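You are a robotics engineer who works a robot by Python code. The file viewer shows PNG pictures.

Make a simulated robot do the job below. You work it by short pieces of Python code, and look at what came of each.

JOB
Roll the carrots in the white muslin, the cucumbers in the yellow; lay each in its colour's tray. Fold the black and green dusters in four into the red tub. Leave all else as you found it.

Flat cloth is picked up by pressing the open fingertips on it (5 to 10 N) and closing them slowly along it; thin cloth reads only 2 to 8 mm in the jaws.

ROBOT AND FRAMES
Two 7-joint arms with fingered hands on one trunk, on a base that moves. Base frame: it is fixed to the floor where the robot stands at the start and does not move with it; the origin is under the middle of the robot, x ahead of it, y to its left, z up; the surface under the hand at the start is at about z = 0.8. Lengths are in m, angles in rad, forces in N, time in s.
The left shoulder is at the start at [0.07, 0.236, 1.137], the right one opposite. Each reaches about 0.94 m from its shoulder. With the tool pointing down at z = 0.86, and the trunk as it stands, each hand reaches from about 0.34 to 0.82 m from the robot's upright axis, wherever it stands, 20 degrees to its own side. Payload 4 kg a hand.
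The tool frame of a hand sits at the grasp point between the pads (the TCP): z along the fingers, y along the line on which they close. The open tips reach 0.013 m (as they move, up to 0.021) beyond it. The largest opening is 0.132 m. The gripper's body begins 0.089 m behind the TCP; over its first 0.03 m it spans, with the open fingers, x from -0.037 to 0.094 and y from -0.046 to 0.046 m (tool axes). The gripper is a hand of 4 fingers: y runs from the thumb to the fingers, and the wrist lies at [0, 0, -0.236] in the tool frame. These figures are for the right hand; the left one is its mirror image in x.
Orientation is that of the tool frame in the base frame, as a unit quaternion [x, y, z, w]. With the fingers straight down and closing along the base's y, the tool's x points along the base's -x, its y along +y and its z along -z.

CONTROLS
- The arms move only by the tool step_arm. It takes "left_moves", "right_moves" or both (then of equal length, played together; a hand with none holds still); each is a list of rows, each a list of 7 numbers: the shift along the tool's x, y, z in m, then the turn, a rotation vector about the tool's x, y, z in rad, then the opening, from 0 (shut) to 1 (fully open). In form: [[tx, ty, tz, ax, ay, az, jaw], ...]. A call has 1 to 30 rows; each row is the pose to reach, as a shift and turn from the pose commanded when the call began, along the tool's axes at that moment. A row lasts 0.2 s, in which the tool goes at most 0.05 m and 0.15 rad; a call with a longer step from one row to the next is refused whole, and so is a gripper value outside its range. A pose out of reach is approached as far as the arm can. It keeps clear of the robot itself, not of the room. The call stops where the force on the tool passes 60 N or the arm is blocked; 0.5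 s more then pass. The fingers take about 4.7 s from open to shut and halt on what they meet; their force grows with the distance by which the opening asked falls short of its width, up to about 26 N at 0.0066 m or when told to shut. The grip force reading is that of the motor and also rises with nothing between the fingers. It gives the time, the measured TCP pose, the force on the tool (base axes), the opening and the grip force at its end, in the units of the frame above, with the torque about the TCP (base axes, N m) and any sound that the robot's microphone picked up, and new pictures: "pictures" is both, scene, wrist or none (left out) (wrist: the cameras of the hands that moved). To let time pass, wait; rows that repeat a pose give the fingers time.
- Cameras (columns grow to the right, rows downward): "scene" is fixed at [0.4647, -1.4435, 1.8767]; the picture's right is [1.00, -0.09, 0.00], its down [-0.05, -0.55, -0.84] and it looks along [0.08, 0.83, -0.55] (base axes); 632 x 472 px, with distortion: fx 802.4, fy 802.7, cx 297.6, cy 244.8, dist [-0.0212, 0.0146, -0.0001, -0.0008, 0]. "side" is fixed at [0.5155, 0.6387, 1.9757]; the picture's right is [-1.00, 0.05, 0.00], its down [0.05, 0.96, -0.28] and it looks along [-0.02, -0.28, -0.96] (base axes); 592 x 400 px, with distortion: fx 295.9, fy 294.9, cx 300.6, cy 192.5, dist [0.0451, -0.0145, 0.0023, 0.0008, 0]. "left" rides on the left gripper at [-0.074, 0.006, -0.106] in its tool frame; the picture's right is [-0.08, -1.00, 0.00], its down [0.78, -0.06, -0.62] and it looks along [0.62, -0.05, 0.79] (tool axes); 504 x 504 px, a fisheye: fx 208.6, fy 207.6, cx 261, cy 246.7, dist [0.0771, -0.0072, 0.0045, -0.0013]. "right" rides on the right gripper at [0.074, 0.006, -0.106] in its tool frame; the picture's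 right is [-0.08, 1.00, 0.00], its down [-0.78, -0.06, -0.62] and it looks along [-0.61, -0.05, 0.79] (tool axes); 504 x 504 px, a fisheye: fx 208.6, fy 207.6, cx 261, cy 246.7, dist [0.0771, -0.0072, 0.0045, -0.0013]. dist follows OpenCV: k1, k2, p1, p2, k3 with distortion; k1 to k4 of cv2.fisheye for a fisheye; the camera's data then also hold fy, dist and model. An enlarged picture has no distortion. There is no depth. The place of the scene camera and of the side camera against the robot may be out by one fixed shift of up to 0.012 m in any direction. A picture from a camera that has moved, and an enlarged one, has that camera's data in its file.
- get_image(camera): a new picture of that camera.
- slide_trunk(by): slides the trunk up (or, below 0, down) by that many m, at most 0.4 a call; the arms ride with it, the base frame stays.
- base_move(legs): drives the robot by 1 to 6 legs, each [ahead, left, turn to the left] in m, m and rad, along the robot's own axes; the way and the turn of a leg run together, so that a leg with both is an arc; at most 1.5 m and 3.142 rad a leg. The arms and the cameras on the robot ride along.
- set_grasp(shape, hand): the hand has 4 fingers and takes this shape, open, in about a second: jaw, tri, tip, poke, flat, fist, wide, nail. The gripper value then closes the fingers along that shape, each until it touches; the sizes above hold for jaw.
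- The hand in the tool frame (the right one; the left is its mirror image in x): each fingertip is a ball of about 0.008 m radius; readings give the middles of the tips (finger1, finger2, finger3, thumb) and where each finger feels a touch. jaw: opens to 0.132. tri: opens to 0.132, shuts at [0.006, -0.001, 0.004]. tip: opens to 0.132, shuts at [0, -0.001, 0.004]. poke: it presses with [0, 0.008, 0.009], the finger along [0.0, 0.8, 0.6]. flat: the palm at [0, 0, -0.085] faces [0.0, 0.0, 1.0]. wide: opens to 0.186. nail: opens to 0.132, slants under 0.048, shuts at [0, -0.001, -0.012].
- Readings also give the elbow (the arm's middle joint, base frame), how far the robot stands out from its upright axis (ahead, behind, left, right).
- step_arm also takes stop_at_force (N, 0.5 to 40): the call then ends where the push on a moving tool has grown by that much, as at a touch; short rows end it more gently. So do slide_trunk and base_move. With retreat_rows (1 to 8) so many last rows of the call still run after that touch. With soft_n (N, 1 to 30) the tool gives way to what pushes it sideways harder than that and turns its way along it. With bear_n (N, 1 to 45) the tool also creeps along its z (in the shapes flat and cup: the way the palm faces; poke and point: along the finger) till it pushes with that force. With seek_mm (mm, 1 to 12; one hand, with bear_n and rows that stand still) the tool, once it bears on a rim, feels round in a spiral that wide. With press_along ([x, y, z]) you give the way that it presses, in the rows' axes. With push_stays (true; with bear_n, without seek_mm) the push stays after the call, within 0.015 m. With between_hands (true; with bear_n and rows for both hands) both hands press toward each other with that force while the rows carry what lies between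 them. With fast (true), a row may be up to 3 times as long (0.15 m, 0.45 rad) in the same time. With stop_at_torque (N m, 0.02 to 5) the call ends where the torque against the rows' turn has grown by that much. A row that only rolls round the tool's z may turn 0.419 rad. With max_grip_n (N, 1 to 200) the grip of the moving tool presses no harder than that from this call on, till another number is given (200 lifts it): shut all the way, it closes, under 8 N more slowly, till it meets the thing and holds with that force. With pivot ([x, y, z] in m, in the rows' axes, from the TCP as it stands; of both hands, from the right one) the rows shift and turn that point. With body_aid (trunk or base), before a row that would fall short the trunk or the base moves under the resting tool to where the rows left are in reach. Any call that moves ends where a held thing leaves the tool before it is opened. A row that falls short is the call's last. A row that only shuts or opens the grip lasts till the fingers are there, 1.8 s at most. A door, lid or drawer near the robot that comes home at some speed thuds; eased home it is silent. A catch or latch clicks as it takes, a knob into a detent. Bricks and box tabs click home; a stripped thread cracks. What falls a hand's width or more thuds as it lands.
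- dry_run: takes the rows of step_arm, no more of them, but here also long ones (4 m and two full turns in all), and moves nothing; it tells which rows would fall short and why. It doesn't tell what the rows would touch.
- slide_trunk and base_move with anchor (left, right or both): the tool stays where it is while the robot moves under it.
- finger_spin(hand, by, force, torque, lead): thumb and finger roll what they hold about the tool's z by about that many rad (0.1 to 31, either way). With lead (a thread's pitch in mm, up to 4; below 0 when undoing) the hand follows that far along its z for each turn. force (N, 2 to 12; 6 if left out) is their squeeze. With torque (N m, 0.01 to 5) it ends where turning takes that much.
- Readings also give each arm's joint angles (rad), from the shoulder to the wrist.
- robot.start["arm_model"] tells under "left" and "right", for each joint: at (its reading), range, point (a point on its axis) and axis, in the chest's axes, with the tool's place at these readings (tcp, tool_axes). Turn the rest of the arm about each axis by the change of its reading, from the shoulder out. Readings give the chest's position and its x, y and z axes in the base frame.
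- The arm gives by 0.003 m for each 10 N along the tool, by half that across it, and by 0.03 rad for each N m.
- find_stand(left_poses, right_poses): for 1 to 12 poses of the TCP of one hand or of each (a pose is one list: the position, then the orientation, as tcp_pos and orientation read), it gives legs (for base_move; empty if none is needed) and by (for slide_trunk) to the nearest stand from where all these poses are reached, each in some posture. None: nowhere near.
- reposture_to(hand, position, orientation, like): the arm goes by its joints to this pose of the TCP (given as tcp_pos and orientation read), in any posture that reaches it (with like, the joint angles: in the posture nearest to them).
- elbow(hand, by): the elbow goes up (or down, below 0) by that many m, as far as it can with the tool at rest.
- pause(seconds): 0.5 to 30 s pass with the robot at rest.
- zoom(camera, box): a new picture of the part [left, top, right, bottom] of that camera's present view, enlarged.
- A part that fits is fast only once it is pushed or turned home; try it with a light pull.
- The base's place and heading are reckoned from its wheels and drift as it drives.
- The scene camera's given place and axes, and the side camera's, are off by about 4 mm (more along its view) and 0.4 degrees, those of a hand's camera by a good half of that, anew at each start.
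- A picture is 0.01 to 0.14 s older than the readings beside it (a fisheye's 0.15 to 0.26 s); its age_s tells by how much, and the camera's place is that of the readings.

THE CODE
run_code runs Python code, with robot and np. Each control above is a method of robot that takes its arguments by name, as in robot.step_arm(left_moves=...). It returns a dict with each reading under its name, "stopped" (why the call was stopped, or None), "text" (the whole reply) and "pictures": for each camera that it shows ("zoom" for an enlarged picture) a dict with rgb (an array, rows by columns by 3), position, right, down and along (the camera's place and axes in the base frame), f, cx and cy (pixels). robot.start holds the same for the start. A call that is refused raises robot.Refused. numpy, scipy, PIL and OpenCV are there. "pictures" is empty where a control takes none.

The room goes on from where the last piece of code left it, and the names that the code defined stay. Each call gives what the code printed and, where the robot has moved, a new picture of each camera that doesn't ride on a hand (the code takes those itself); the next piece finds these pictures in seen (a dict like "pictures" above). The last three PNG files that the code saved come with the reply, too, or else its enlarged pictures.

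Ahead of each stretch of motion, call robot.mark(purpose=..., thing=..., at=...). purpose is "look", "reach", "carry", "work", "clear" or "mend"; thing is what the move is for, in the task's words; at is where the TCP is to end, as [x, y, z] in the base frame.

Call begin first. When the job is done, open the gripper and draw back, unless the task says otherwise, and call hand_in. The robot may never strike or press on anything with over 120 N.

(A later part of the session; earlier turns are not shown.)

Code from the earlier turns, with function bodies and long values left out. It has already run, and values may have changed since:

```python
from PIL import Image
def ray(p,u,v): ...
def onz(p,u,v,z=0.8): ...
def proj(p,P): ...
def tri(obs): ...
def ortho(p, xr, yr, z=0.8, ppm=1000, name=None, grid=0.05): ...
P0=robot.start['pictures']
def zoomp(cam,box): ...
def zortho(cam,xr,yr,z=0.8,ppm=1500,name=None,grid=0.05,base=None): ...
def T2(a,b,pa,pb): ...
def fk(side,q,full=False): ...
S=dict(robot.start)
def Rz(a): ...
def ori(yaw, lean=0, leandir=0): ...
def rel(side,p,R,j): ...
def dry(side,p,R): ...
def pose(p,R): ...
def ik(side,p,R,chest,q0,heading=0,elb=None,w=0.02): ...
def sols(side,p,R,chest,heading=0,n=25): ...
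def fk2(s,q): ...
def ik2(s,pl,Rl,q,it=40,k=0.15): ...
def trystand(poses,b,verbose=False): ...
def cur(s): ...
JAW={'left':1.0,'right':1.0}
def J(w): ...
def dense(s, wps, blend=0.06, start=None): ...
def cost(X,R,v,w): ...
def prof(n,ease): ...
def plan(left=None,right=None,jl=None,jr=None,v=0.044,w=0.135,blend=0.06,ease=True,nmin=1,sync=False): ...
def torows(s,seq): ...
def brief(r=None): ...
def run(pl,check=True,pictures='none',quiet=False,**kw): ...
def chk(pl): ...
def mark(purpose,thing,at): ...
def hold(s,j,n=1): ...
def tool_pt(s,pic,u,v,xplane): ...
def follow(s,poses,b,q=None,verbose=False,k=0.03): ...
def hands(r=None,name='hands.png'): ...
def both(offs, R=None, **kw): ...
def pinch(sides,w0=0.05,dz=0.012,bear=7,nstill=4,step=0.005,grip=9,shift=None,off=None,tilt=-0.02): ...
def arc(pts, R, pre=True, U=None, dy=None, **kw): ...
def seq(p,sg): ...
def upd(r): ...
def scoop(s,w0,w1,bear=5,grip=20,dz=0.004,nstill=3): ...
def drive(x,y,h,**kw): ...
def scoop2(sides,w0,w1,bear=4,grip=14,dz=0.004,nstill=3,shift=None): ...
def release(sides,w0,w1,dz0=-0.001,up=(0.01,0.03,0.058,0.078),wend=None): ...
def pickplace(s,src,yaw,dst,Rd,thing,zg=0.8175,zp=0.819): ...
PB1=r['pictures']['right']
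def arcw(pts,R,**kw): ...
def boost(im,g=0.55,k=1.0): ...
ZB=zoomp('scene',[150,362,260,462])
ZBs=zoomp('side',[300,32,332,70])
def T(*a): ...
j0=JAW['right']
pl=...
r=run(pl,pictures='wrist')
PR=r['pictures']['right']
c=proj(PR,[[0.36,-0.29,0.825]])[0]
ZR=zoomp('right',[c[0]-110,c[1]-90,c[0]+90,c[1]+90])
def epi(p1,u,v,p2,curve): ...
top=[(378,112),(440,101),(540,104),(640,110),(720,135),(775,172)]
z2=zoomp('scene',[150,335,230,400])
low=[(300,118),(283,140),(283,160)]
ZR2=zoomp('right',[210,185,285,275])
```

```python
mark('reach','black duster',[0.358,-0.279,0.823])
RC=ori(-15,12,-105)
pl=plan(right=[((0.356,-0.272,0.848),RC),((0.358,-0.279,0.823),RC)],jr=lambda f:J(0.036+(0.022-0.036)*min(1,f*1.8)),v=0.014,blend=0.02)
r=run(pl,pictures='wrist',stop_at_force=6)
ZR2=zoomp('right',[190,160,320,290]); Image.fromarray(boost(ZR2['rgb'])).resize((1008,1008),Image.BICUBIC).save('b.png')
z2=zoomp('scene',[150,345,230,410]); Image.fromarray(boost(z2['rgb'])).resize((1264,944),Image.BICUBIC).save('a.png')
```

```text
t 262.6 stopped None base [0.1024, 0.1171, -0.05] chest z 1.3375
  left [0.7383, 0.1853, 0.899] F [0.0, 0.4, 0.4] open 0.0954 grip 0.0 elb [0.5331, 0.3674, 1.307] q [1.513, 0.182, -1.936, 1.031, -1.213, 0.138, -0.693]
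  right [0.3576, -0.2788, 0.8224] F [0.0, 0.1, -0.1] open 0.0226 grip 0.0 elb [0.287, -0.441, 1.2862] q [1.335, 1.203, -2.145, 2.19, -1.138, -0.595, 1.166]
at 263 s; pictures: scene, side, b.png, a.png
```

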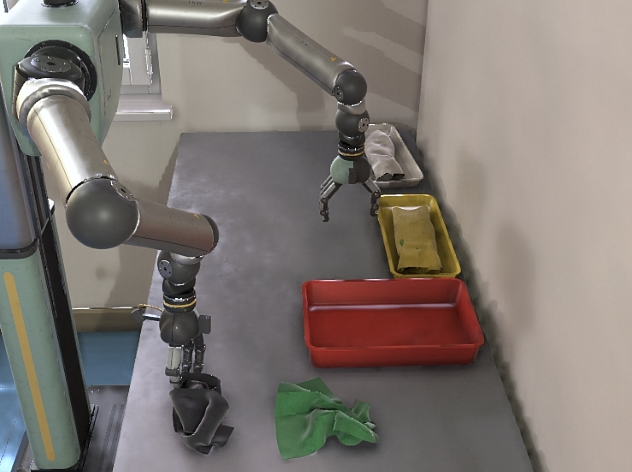

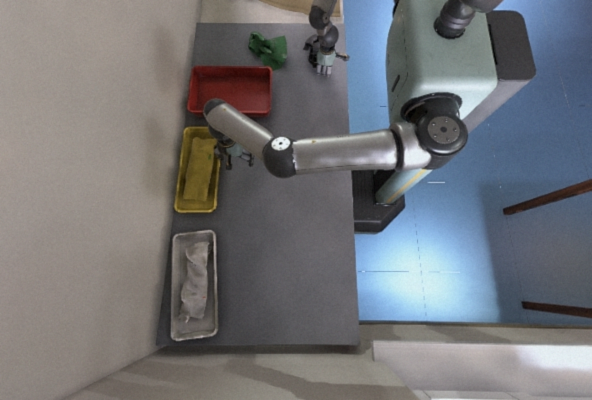

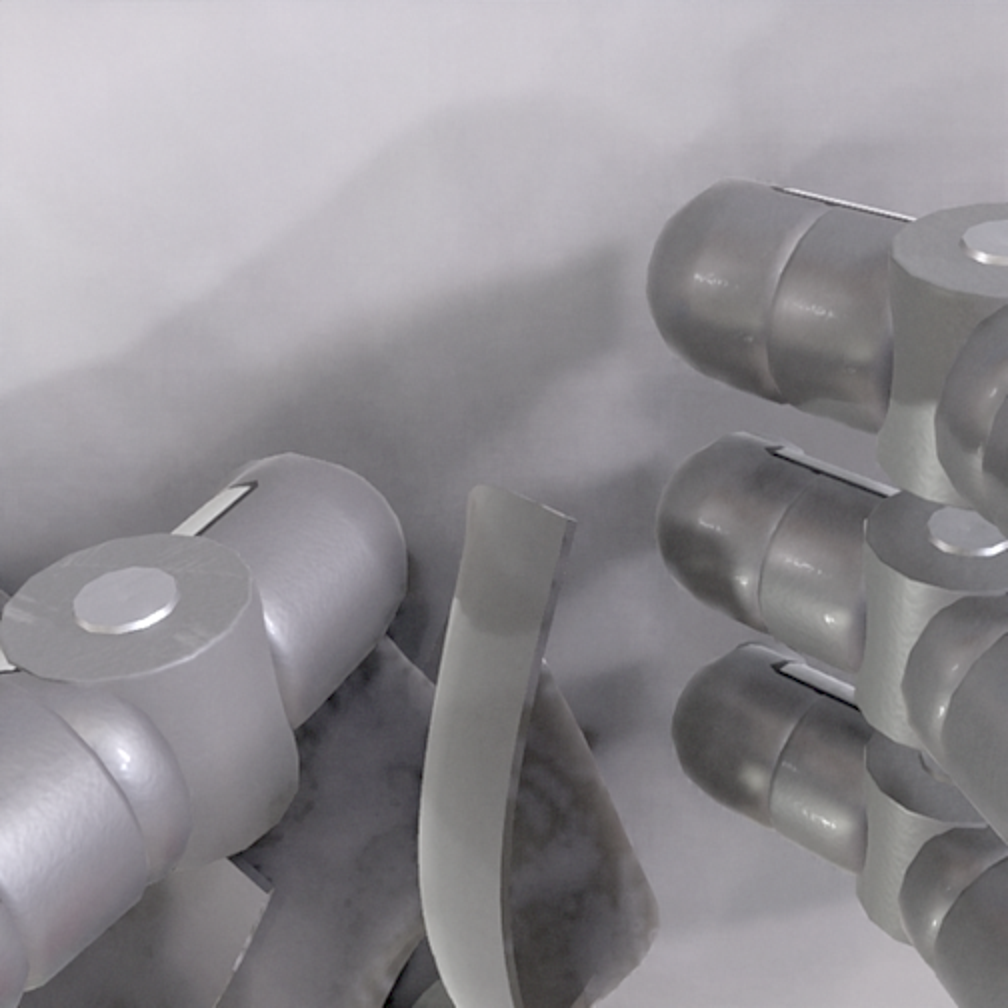

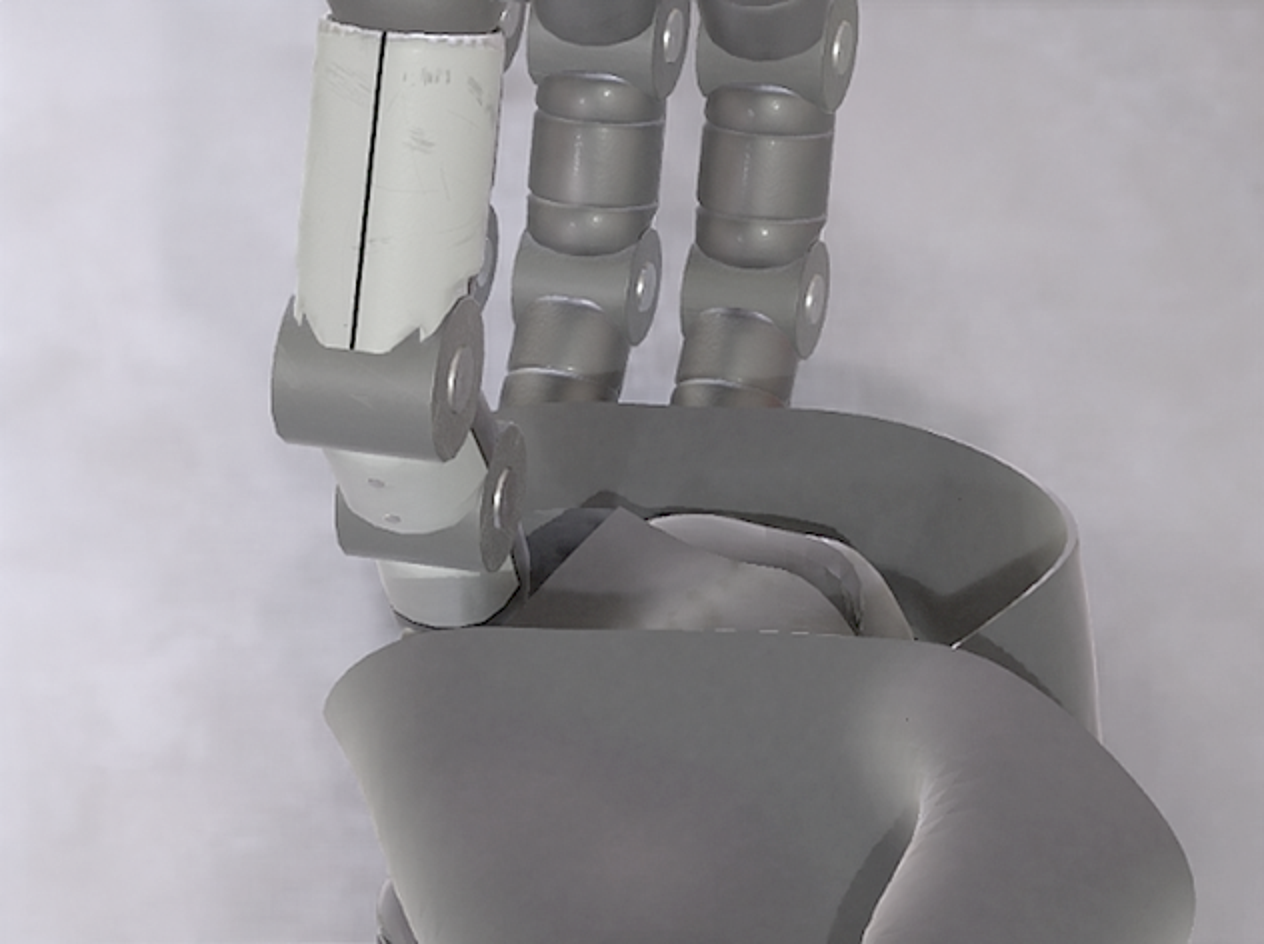

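```python
mark('reach','black duster',[0.367,-0.281,0.825])
rows=[[-0.004,0.0005,-0.002,0,0,0,J(0.017)],[-0.008,0.001,-0.003,0,0,0,J(0.012)],[-0.009,0.001,-0.003,0,0,0,J(0.007)],[-0.009,0.001,-0.003,0,0,0,J(0.002)],[-0.009,0.001,-0.003,0,0,0,0.0]]
r=upd(robot.step_arm(right_moves=rows,max_grip_n=9,pictures='none')); JAW['right']=0.0; brief(); print(S['right_fingertips'])
ZR2=zoomp('right',[190,160,320,290]); Image.fromarray(boost(ZR2['rgb'])).resize((1008,1008),Image.BICUBIC).save('b.png')
print(r['text'][:1500])
```

```text
t 264.9 stopped None base [0.1024, 0.1171, -0.05] chest z 1.3375
  left [0.7382, 0.1853, 0.8991] F [0.0, 0.4, 0.5] open 0.0954 grip 0.0 elb [0.5331, 0.3674, 1.307] q [1.513, 0.182, -1.936, 1.031, -1.213, 0.138, -0.693]
  right [0.3664, -0.2796, 0.8251] F [-0.3, 0.4, -0.3] open 0.0061 grip 9.4 elb [0.29, -0.4399, 1.288] q [1.346, 1.194, -2.133, 2.178, -1.152, -0.574, 1.166]
[[0.0229, 0.0065, 0.003], [0.0002, 0.0098, 0.0048], [-0.0231, 0.0069, 0.0032], [0.0006, -0.0075, 0.0007]]
time: 264.9
left_tcp_pos: [0.7382, 0.1853, 0.8991]
left_orientation: [-0.686, 0.728, -0.001, 0.0]
left_ft_force: [0.0, 0.4, 0.5]
left_mean force: [0.0, 0.37, 0.53]
left_ft_torque: [-0.06, 0.01, 0.0]
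left_opening: 0.0954
left_gripper_force: 0.0
left_shape: jaw
left_fingertips: [[-0.0228, 0.0557, 0.006], [0.0003, 0.0564, 0.0051], [0.0225, 0.0562, 0.0053], [0.0001, -0.0581, 0.004]]
left_joint angles: [1.513, 0.182, -1.936, 1.031, -1.213, 0.138, -0.693]
left_elbow: [0.5331, 0.3674, 1.307]
right_tcp_pos: [0.3664, -0.2796, 0.8251]
right_orientation: [0.13, 0.986, -0.102, -0.015]
right_ft_force: [-0.3, 0.4, -0.3]
right_mean force: [-0.23, 0.42, -0.31]
right_ft_torque: [-0.06, -0.04, 0.01]
right_opening: 0.0061
right_gripper_force: 9.4
right_shape: jaw
right_fingertips: [[0.0229, 0.0065, 0.003], [0.0002, 0.0098, 0.0048], [-0.0231, 0.0069, 0.0032], [0.0006, -0.0075, 0.0007]]
right_joint angles: [1.346, 1.194, -2.133, 2.178, -1.152, -0.574, 1.166]
right_elbow: [0.29, -0.4399, 1.288]
right joints allow a turn about the tool's z of: [1.745, -4.189]
trunk travel left (down, up): [-0.817, 0.123]
robot x, y, heading: [0.1024, 0.1171, -0.05]
stands out: [0.71, 0.29, 0.35, 0.63]
chest position: [0.1088, 0.1172, 1.3375]
chest axes: [[0.9987, -0.0518, -0.0035], [0.0518, 0.9987, 0.0013], [0.0035, -0.0014, 1.0]]
at 265 s; pictures: scene, side, b.png
```

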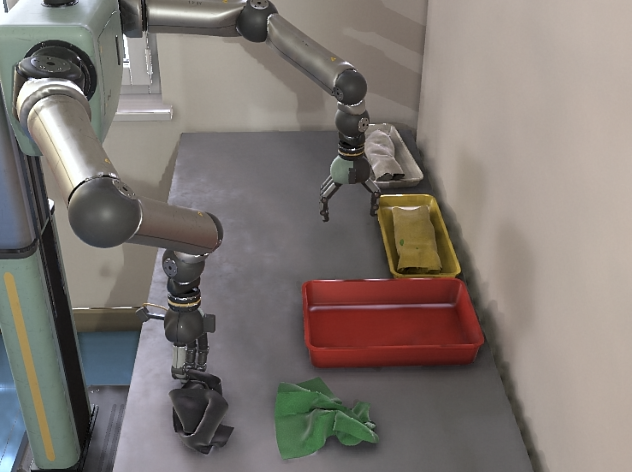

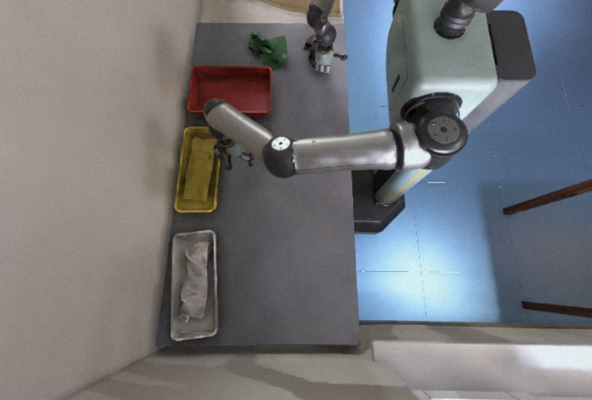

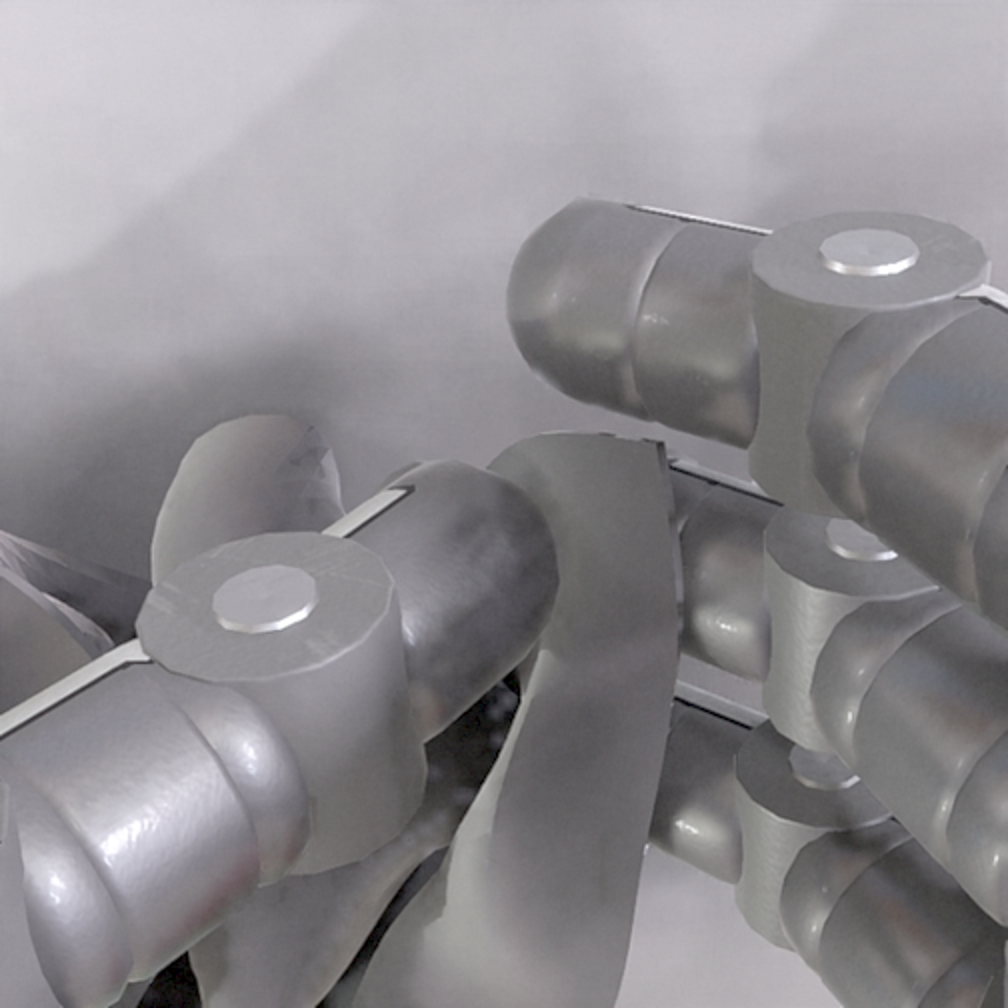

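```python
mark('work','black duster: lift it open by its corner',[0.52,0.01,1.19])
p,R0=cur('right')
pl=plan(right=[((0.385,-0.262,0.93),ori(-5)),((0.46,-0.17,1.10),ori(35)),((0.52,0.01,1.19),ori(87))],v=0.036,blend=0.1)
pl['right']=[(p+[0,0,0.003],R0,0.0)]+pl['right']
print(len(pl['right']))
r=run(pl,pictures='wrist')
H=hands(r)
c=proj(P0['scene'],[[0.52,0.01,1.0]])[0]
Z1=zoomp('scene',[c[0]-130,c[1]-100,c[0]+130,c[1]+100]); Image.fromarray(boost(Z1['rgb'],.7)).resize((1264,944),Image.BICUBIC).save('a.png')
```

```text
18
t 269.6 stopped None base [0.1024, 0.1171, -0.05] chest z 1.3387
  left [0.7385, 0.1861, 0.8989] F [0.2, 0.3, 0.2] open 0.0954 grip 0.1 elb [0.5332, 0.3671, 1.3079] q [1.515, 0.182, -1.939, 1.033, -1.21, 0.14, -0.689]
  right [0.52, 0.0104, 1.1905] F [-0.1, 0.3, -0.5] open 0.0022 grip 9.1 elb [0.398, -0.254, 1.5571] q [2.337, 0.442, -1.915, 2.107, -1.22, 0.588, 0.08]
at 270 s; pictures: scene, side, hands.png, a.png
```

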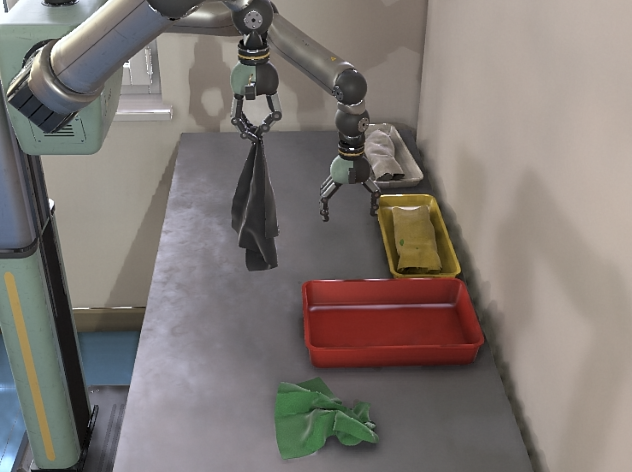

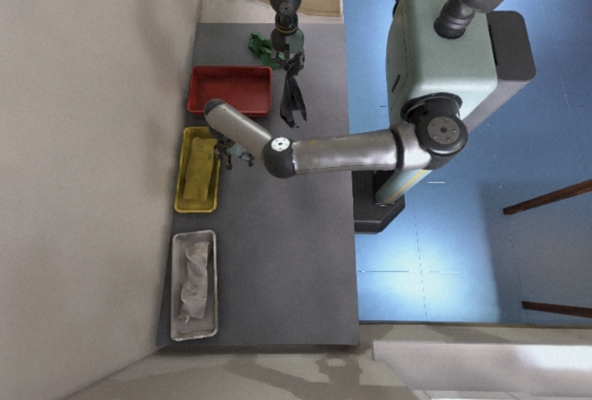

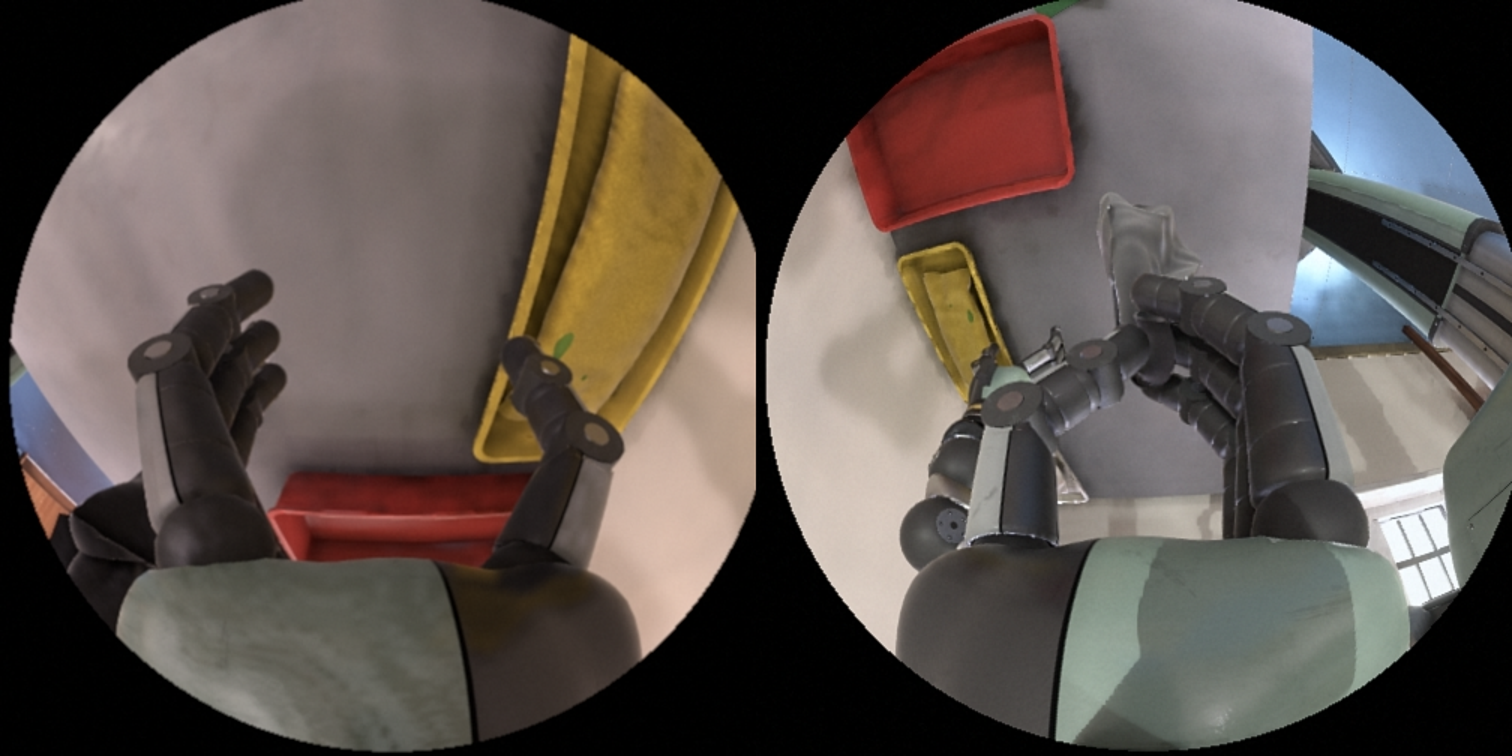

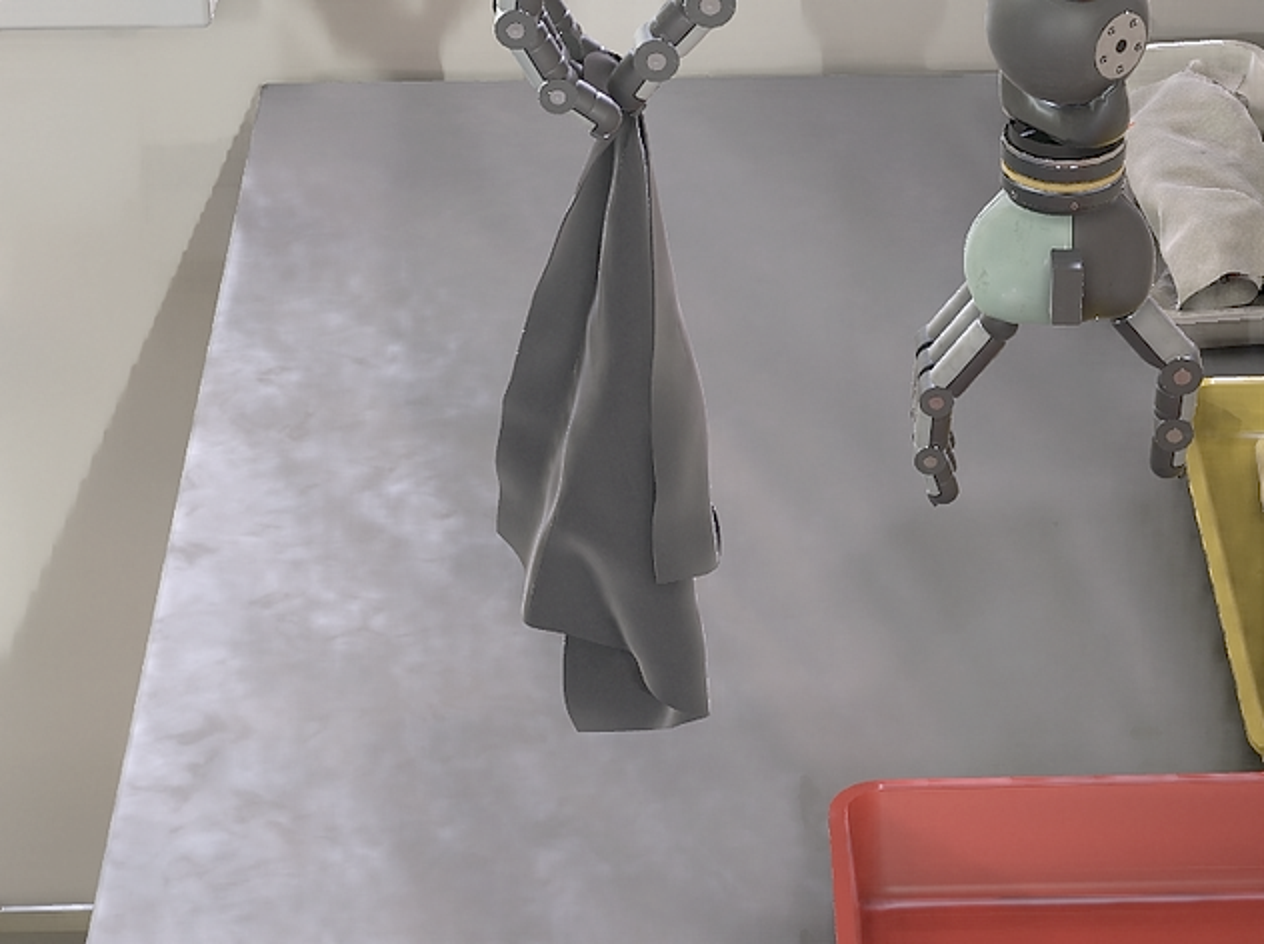

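```python
def zat(cam,P,rad,pic=None):
    p=pic or (P0[cam] if cam in('scene','side') else robot.get_image(camera=cam)['pictures'][cam])
    c=proj(p,[P])[0]; d=np.linalg.norm(np.array(P)-p['position']); h=p['f']*rad/d
    Hh,W=p['rgb'].shape[:2]; w=h*W/Hh
    return zoomp(cam,[max(0,c[0]-w),max(0,c[1]-h),min(W,c[0]+w),min(Hh,c[1]+h)])
def sv(z,name,g=.7): Image.fromarray(boost(z['rgb'],g)).resize((z['rgb'].shape[1]*2,z['rgb'].shape[0]*2),Image.BICUBIC).save(name)
Z2=zat('side',[0.52,0.01,0.98],0.15); sv(Z2,'a.png',.6)
Z3=zat('left',[0.52,0.01,0.92],0.12); sv(Z3,'b.png',.55)
Z4=zat('right',[0.52,0.0,0.92],0.09); sv(Z4,'c.png',.7)
```

```text
at 274 s; pictures: a.png, b.png, c.png
```

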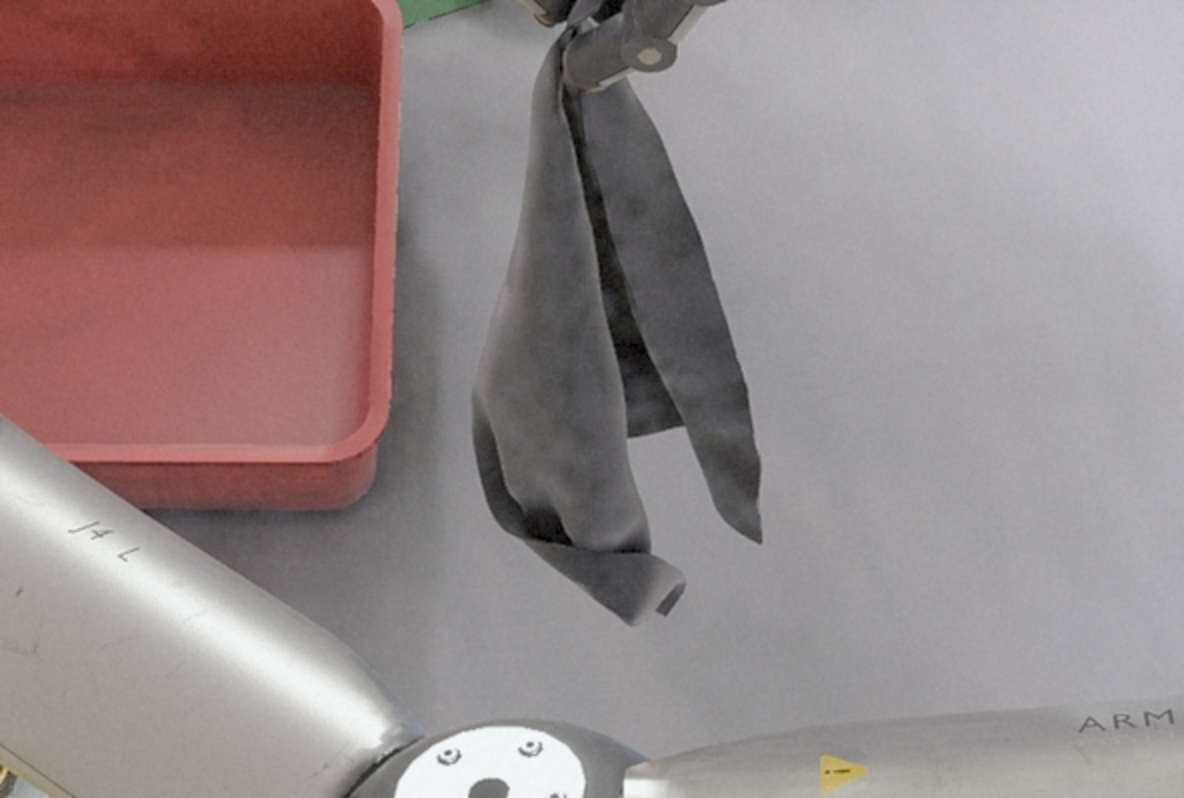

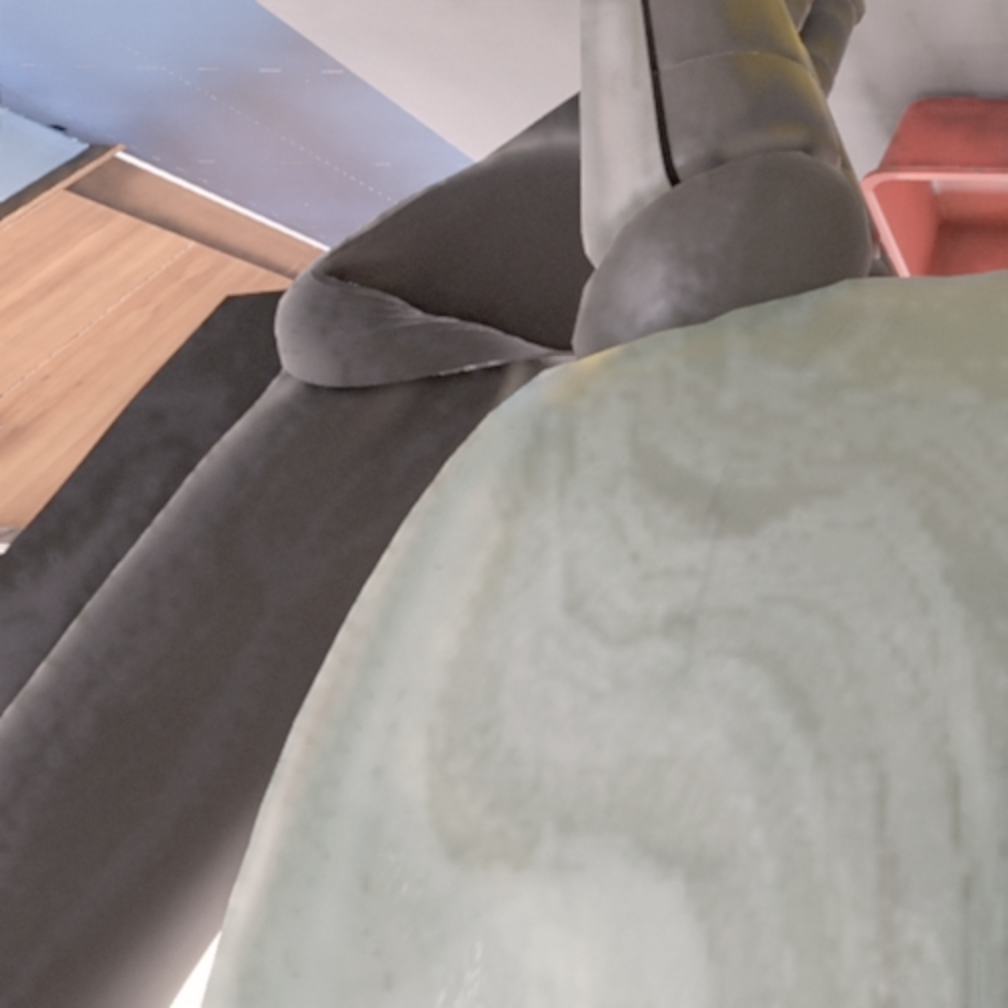

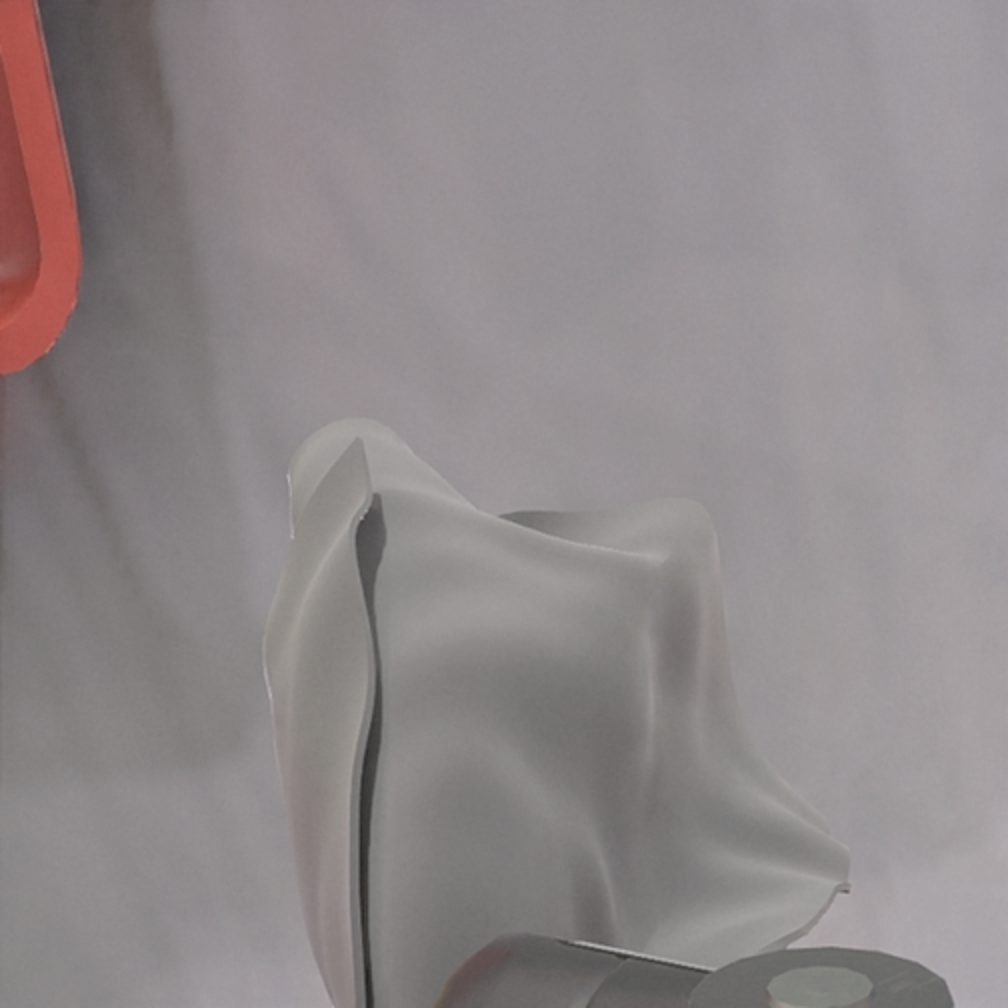

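```python
Z1=zat('scene',[0.49,0.02,0.95],0.09); sv(Z1,'a.png',.7)
Z2=zat('side',[0.50,0.03,0.95],0.09); sv(Z2,'b.png',.6)
Z4=zat('right',[0.49,0.02,0.92],0.07); sv(Z4,'c.png',.7)
Z3n=zat('left',[0.52,0.01,0.92],0.12)
print(np.abs(Z3n['rgb'].astype(int)-Z3['rgb']).mean())
```

```text
5.027038979171916
at 274 s; pictures: a.png, b.png, c.png
```

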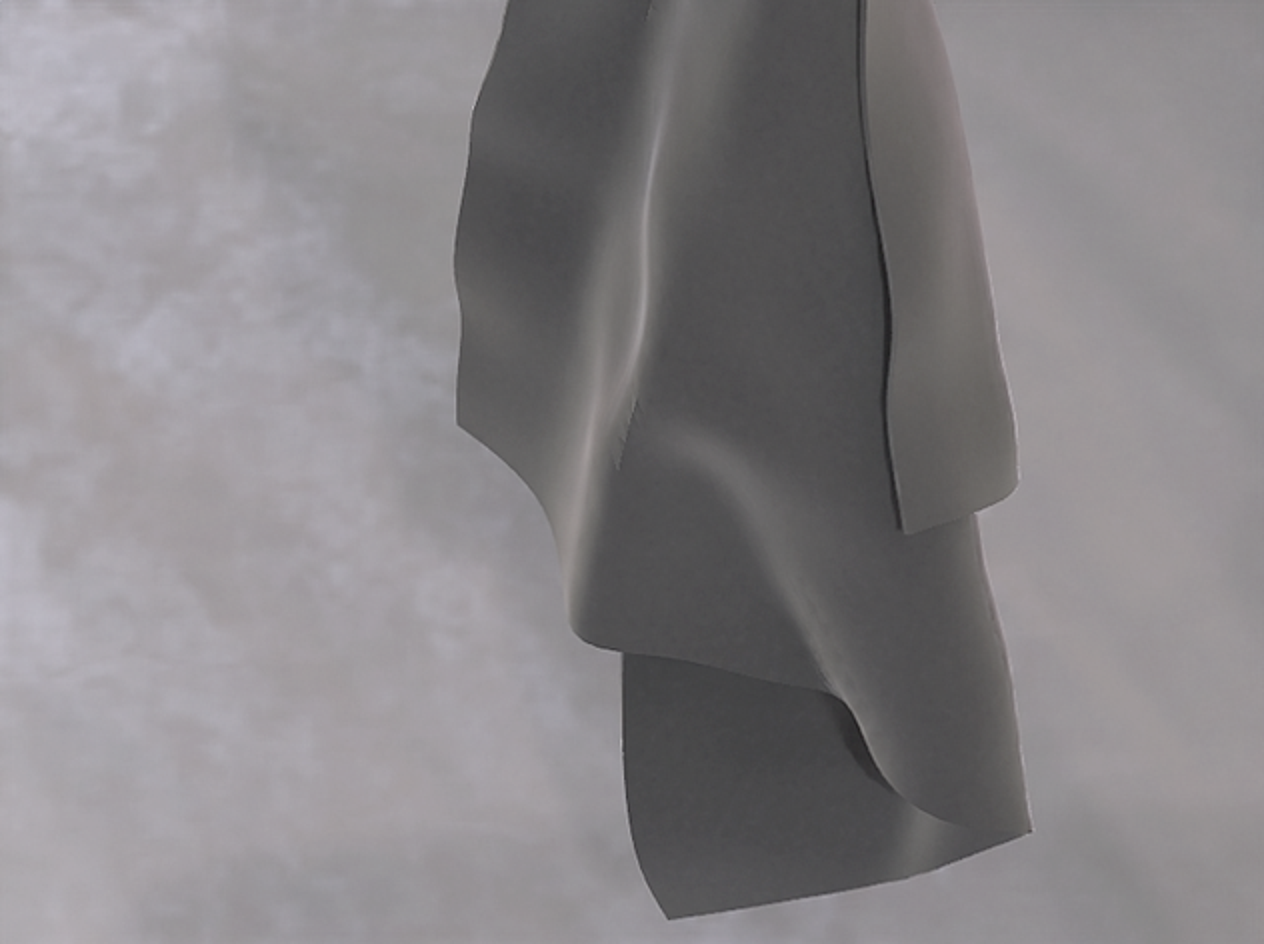

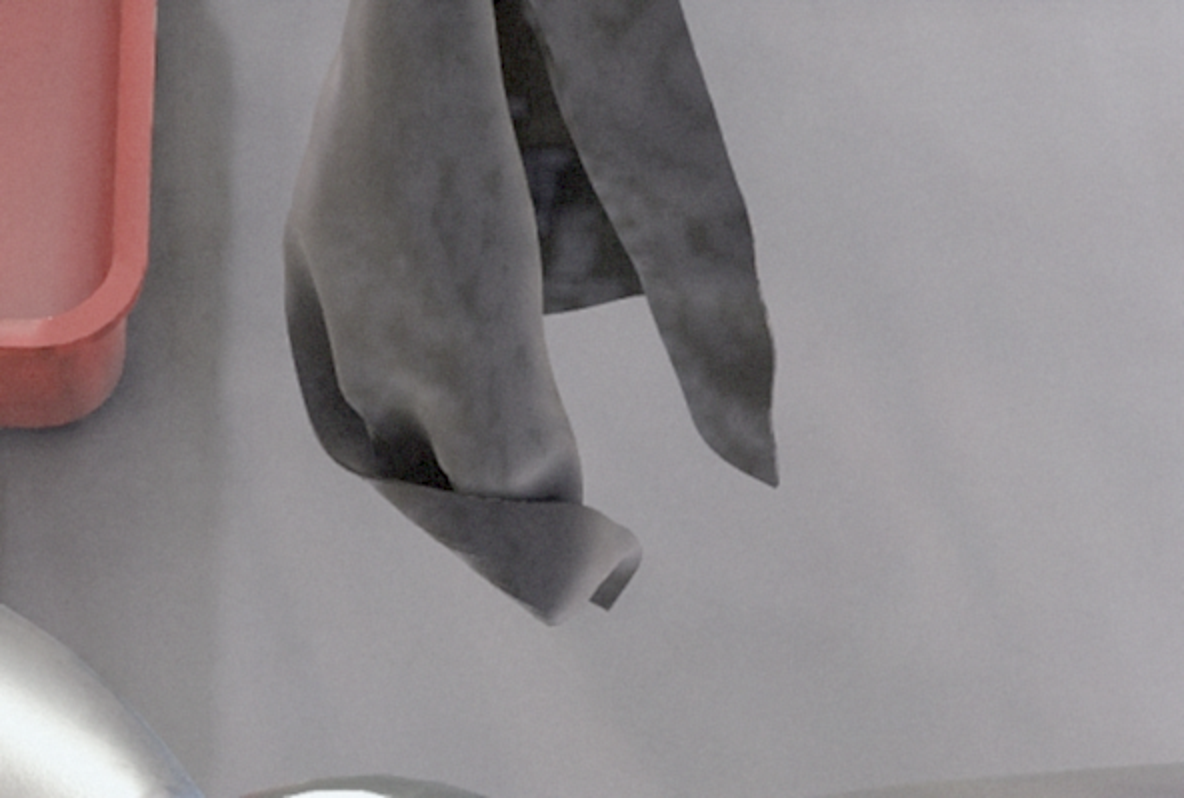

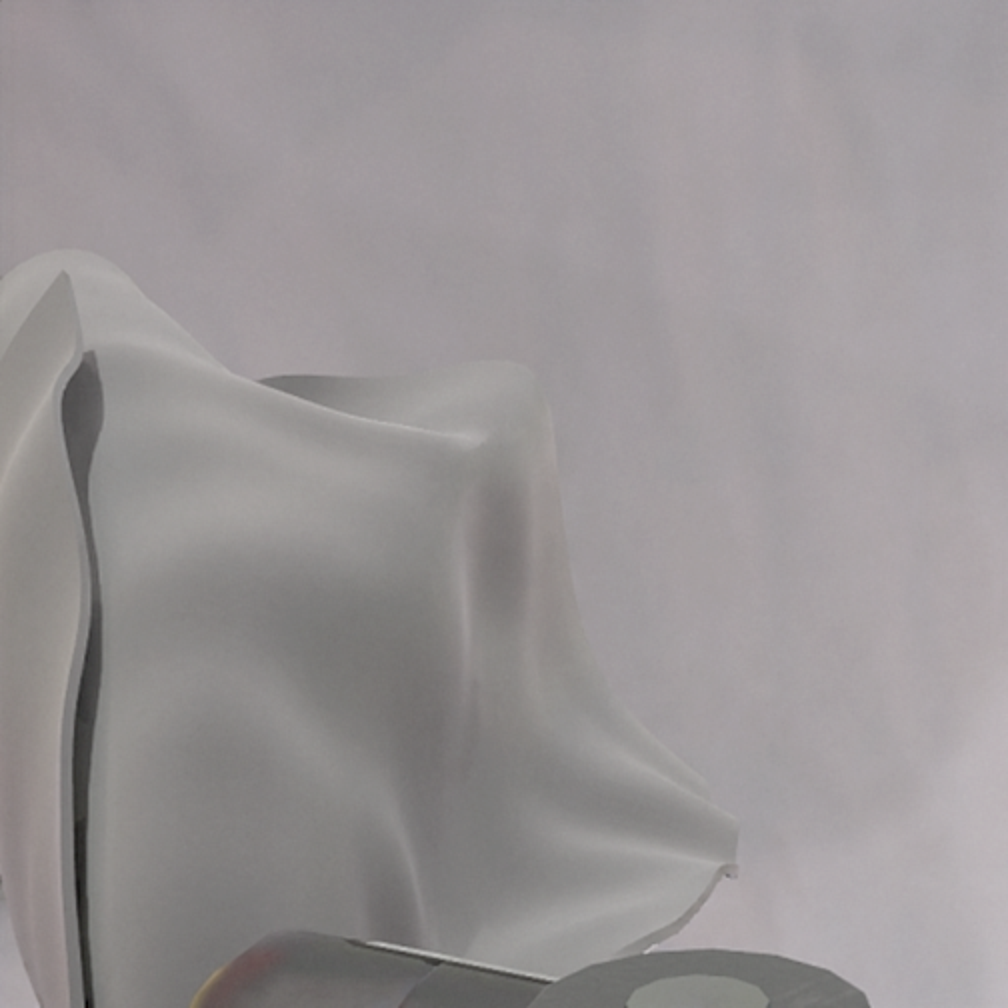

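```python
Z3=Z3n
print('D',T((Z1,458,423),(Z2,777,486)),T((Z1,458,423),(Z4,737,876)),T((Z4,737,876),(Z3,228,297)),T((Z1,458,423),(Z3,228,297)),sep='\n')
print('B',T((Z1,904,533),(Z4,66,271)))
print('A',T((Z1,669,919),(Z2,608,610)))
bot=[(777,486),(735,467),(703,437),(675,375),(645,295)]
for u,v in[(490,447),(520,472),(545,507),(562,560),(575,628)]: print((u,v),epi(Z1,u,v,Z2,bot))
up=[(777,486),(771,430),(775,360),(757,270),(738,185),(710,90),(683,0)]
for u,v in[(460,370),(455,265),(470,150),(488,65)]: print((u,v),epi(Z1,u,v,Z2,up))
```

```text
D
(array([0.459, 0.05 , 0.946]), [0.0018684492037978119, 0.0018684492037978554])
(array([0.456, 0.07 , 0.934]), [0.0009560239809548088, 0.0009560239809547336])
(array([0.46 , 0.061, 0.951]), [0.003473080330487008, 0.003473080330486922])
(array([0.456, 0.052, 0.947]), [0.002045092526274125, 0.0020450925262743857])
B (array([ 0.541, -0.031,  0.968]), [0.002383654695250637, 0.0023836546952504555])
A (array([0.495, 0.024, 0.845]), [0.002157550814937232, 0.002157550814937352])
(490, 447) (array([0.463, 0.047, 0.942]), 0.0, array([765.855, 480.958]))
(520, 472) (array([0.468, 0.042, 0.939]), 0.0, array([739.106, 468.857]))
(545, 507) (array([0.473, 0.035, 0.936]), 0.0, array([716.87 , 450.003]))
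(562, 560) (array([0.475, 0.027, 0.928]), 0.0, array([702.769, 436.489]))
(575, 628) (array([0.477, 0.016, 0.92 ]), 0.0, array([691.693, 411.962]))
(460, 370) (array([0.459, 0.033, 0.968]), 0.0013, array([774.93 , 361.227]))
(455, 265) (array([0.46 , 0.043, 0.986]), 0.0017, array([774.93 , 361.227]))
(470, 150) (array([0.462, 0.054, 1.004]), 0.0003, array([774.93 , 361.227]))
(488, 65) (array([0.466, 0.047, 1.027]), 0.0, array([757.071, 270.353]))
at 274 s; pictures: none, as the robot has not moved
```

```python
RD=ori(118,50,-62); dz_=RD.apply([0,0,1]); print(dz_,RD.apply([0,1,0]))
PD=np.array([0.468,0.040,0.958])
hov=PD-0.055*dz_
mark('reach','black duster: second corner',list(hov))
j0=JAW['left']
pl=plan(left=[((0.58,0.2,0.96),ori(100,15,-70)),(tuple(PD-0.12*dz_+[0.02,0.01,-0.01]),ori(115,45,-62)),(tuple(hov),RD)],jl=lambda f:j0+(J(0.03)-j0)*min(1,f*1.1),blend=0.06,nmin=13)
print(len(pl['left']))
full={'left':pl['left']+[(PD-0.02*dz_,RD,J(0.03)),(PD,RD,J(0.03))]}
print(robot.dry_run(left_moves=torows('left',full['left']))['text'])
print(follow('left',[(p,R) for p,R,j in full['left'][::3]]+[(PD,RD)],(0.1024,0.117,1.338,-2.9),verbose=True))
```

```text
[ 0.36  -0.676 -0.643] [-0.883 -0.469  0.   ]
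13
left hand would fall short: row 10, 11 (row 10: joint 4 at its end (1 is at the shoulder); short by 0.02 m and 0.087 rad; another posture of the arm reaches the last pose; with body_aid the robot looks for a place from which the rows are in reach)
left fingertips at the last pose, as now bent (base frame): [[0.413, 0.024, 0.937], [0.42, 0.011, 0.955], [0.427, -0.002, 0.972], [0.521, 0.065, 0.955]]
left [0.719 0.188 0.906] [ 1.535  0.249 -1.944  1.165 -1.17   0.13  -0.604] 0.0 [0.529 0.389 1.316]
left [0.62  0.196 0.945] [ 1.567  0.6   -1.848  1.811 -1.101 -0.064 -0.215] 0.0 [0.496 0.504 1.33 ]
left [0.532 0.176 0.983] [ 1.506  0.853 -1.773  2.265 -0.952 -0.291  0.035] 0.0 [0.446 0.577 1.317]
left [0.463 0.136 1.014] [ 1.244  1.012 -1.687  2.503 -0.658 -0.631 -0.014] 0.0386 [0.396 0.616 1.269]
left [0.448 0.077 0.993] [ 0.924  0.895 -1.645  2.486 -0.304 -0.815 -0.347] 0.0 [0.388 0.59  1.192]
left [0.468 0.04  0.958] [ 0.869  0.757 -1.646  2.324 -0.24  -0.807 -0.423] 0.0 [0.403 0.554 1.161]
(np.float64(-0.0386111336950143), np.float64(0.6164514258297455))
at 274 s; pictures: scene, side
```

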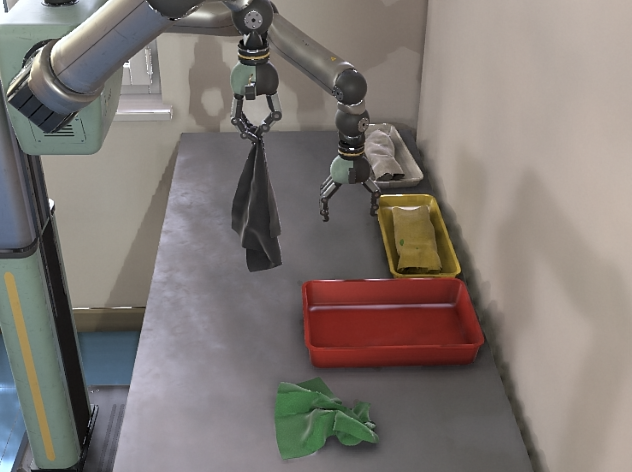

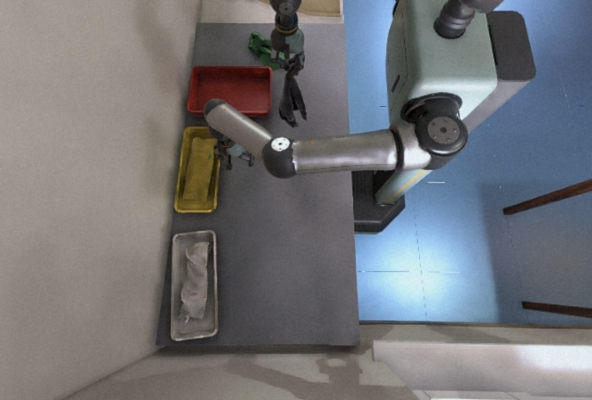

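```python
RD=ori(115,50,-65); dz_=RD.apply([0,0,1])
hov=PD-0.05*dz_+[0,0,-0.006]
mark('reach','black duster: second corner',list(hov))
pl=plan(left=[((0.58,0.17,0.94),ori(100,20,-75)),((0.468,0.125,0.978),ori(112,46,-70)),(tuple(hov),RD)],jl=lambda f:j0+(J(0.03)-j0)*min(1,f*1.1),blend=0.05,nmin=13)
r=run(pl,pictures='wrist')
PL=r['pictures']['left']; sv(PL,'a.png',.6)
Z3=zat('left',PD,0.055,PL); sv(Z3,'b.png',.55)
Z1=zat('scene',[0.47,0.05,0.97],0.08); sv(Z1,'c.png',.7)
```

```text
t 277.8 stopped None base [0.1024, 0.1171, -0.05] chest z 1.3371
  left [0.4525, 0.0748, 0.9837] F [0.2, 0.7, 0.2] open 0.031 grip 0.0 elb [0.3981, 0.5901, 1.1981] q [0.979, 0.89, -1.705, 2.456, -0.281, -0.749, -0.379]
  right [0.5197, 0.0109, 1.1901] F [0.4, 0.1, -0.6] open 0.0022 grip 9.0 elb [0.3979, -0.254, 1.556] q [2.337, 0.442, -1.916, 2.101, -1.22, 0.59, 0.075]
at 278 s; pictures: scene, side, a.png, b.png, c.png
```

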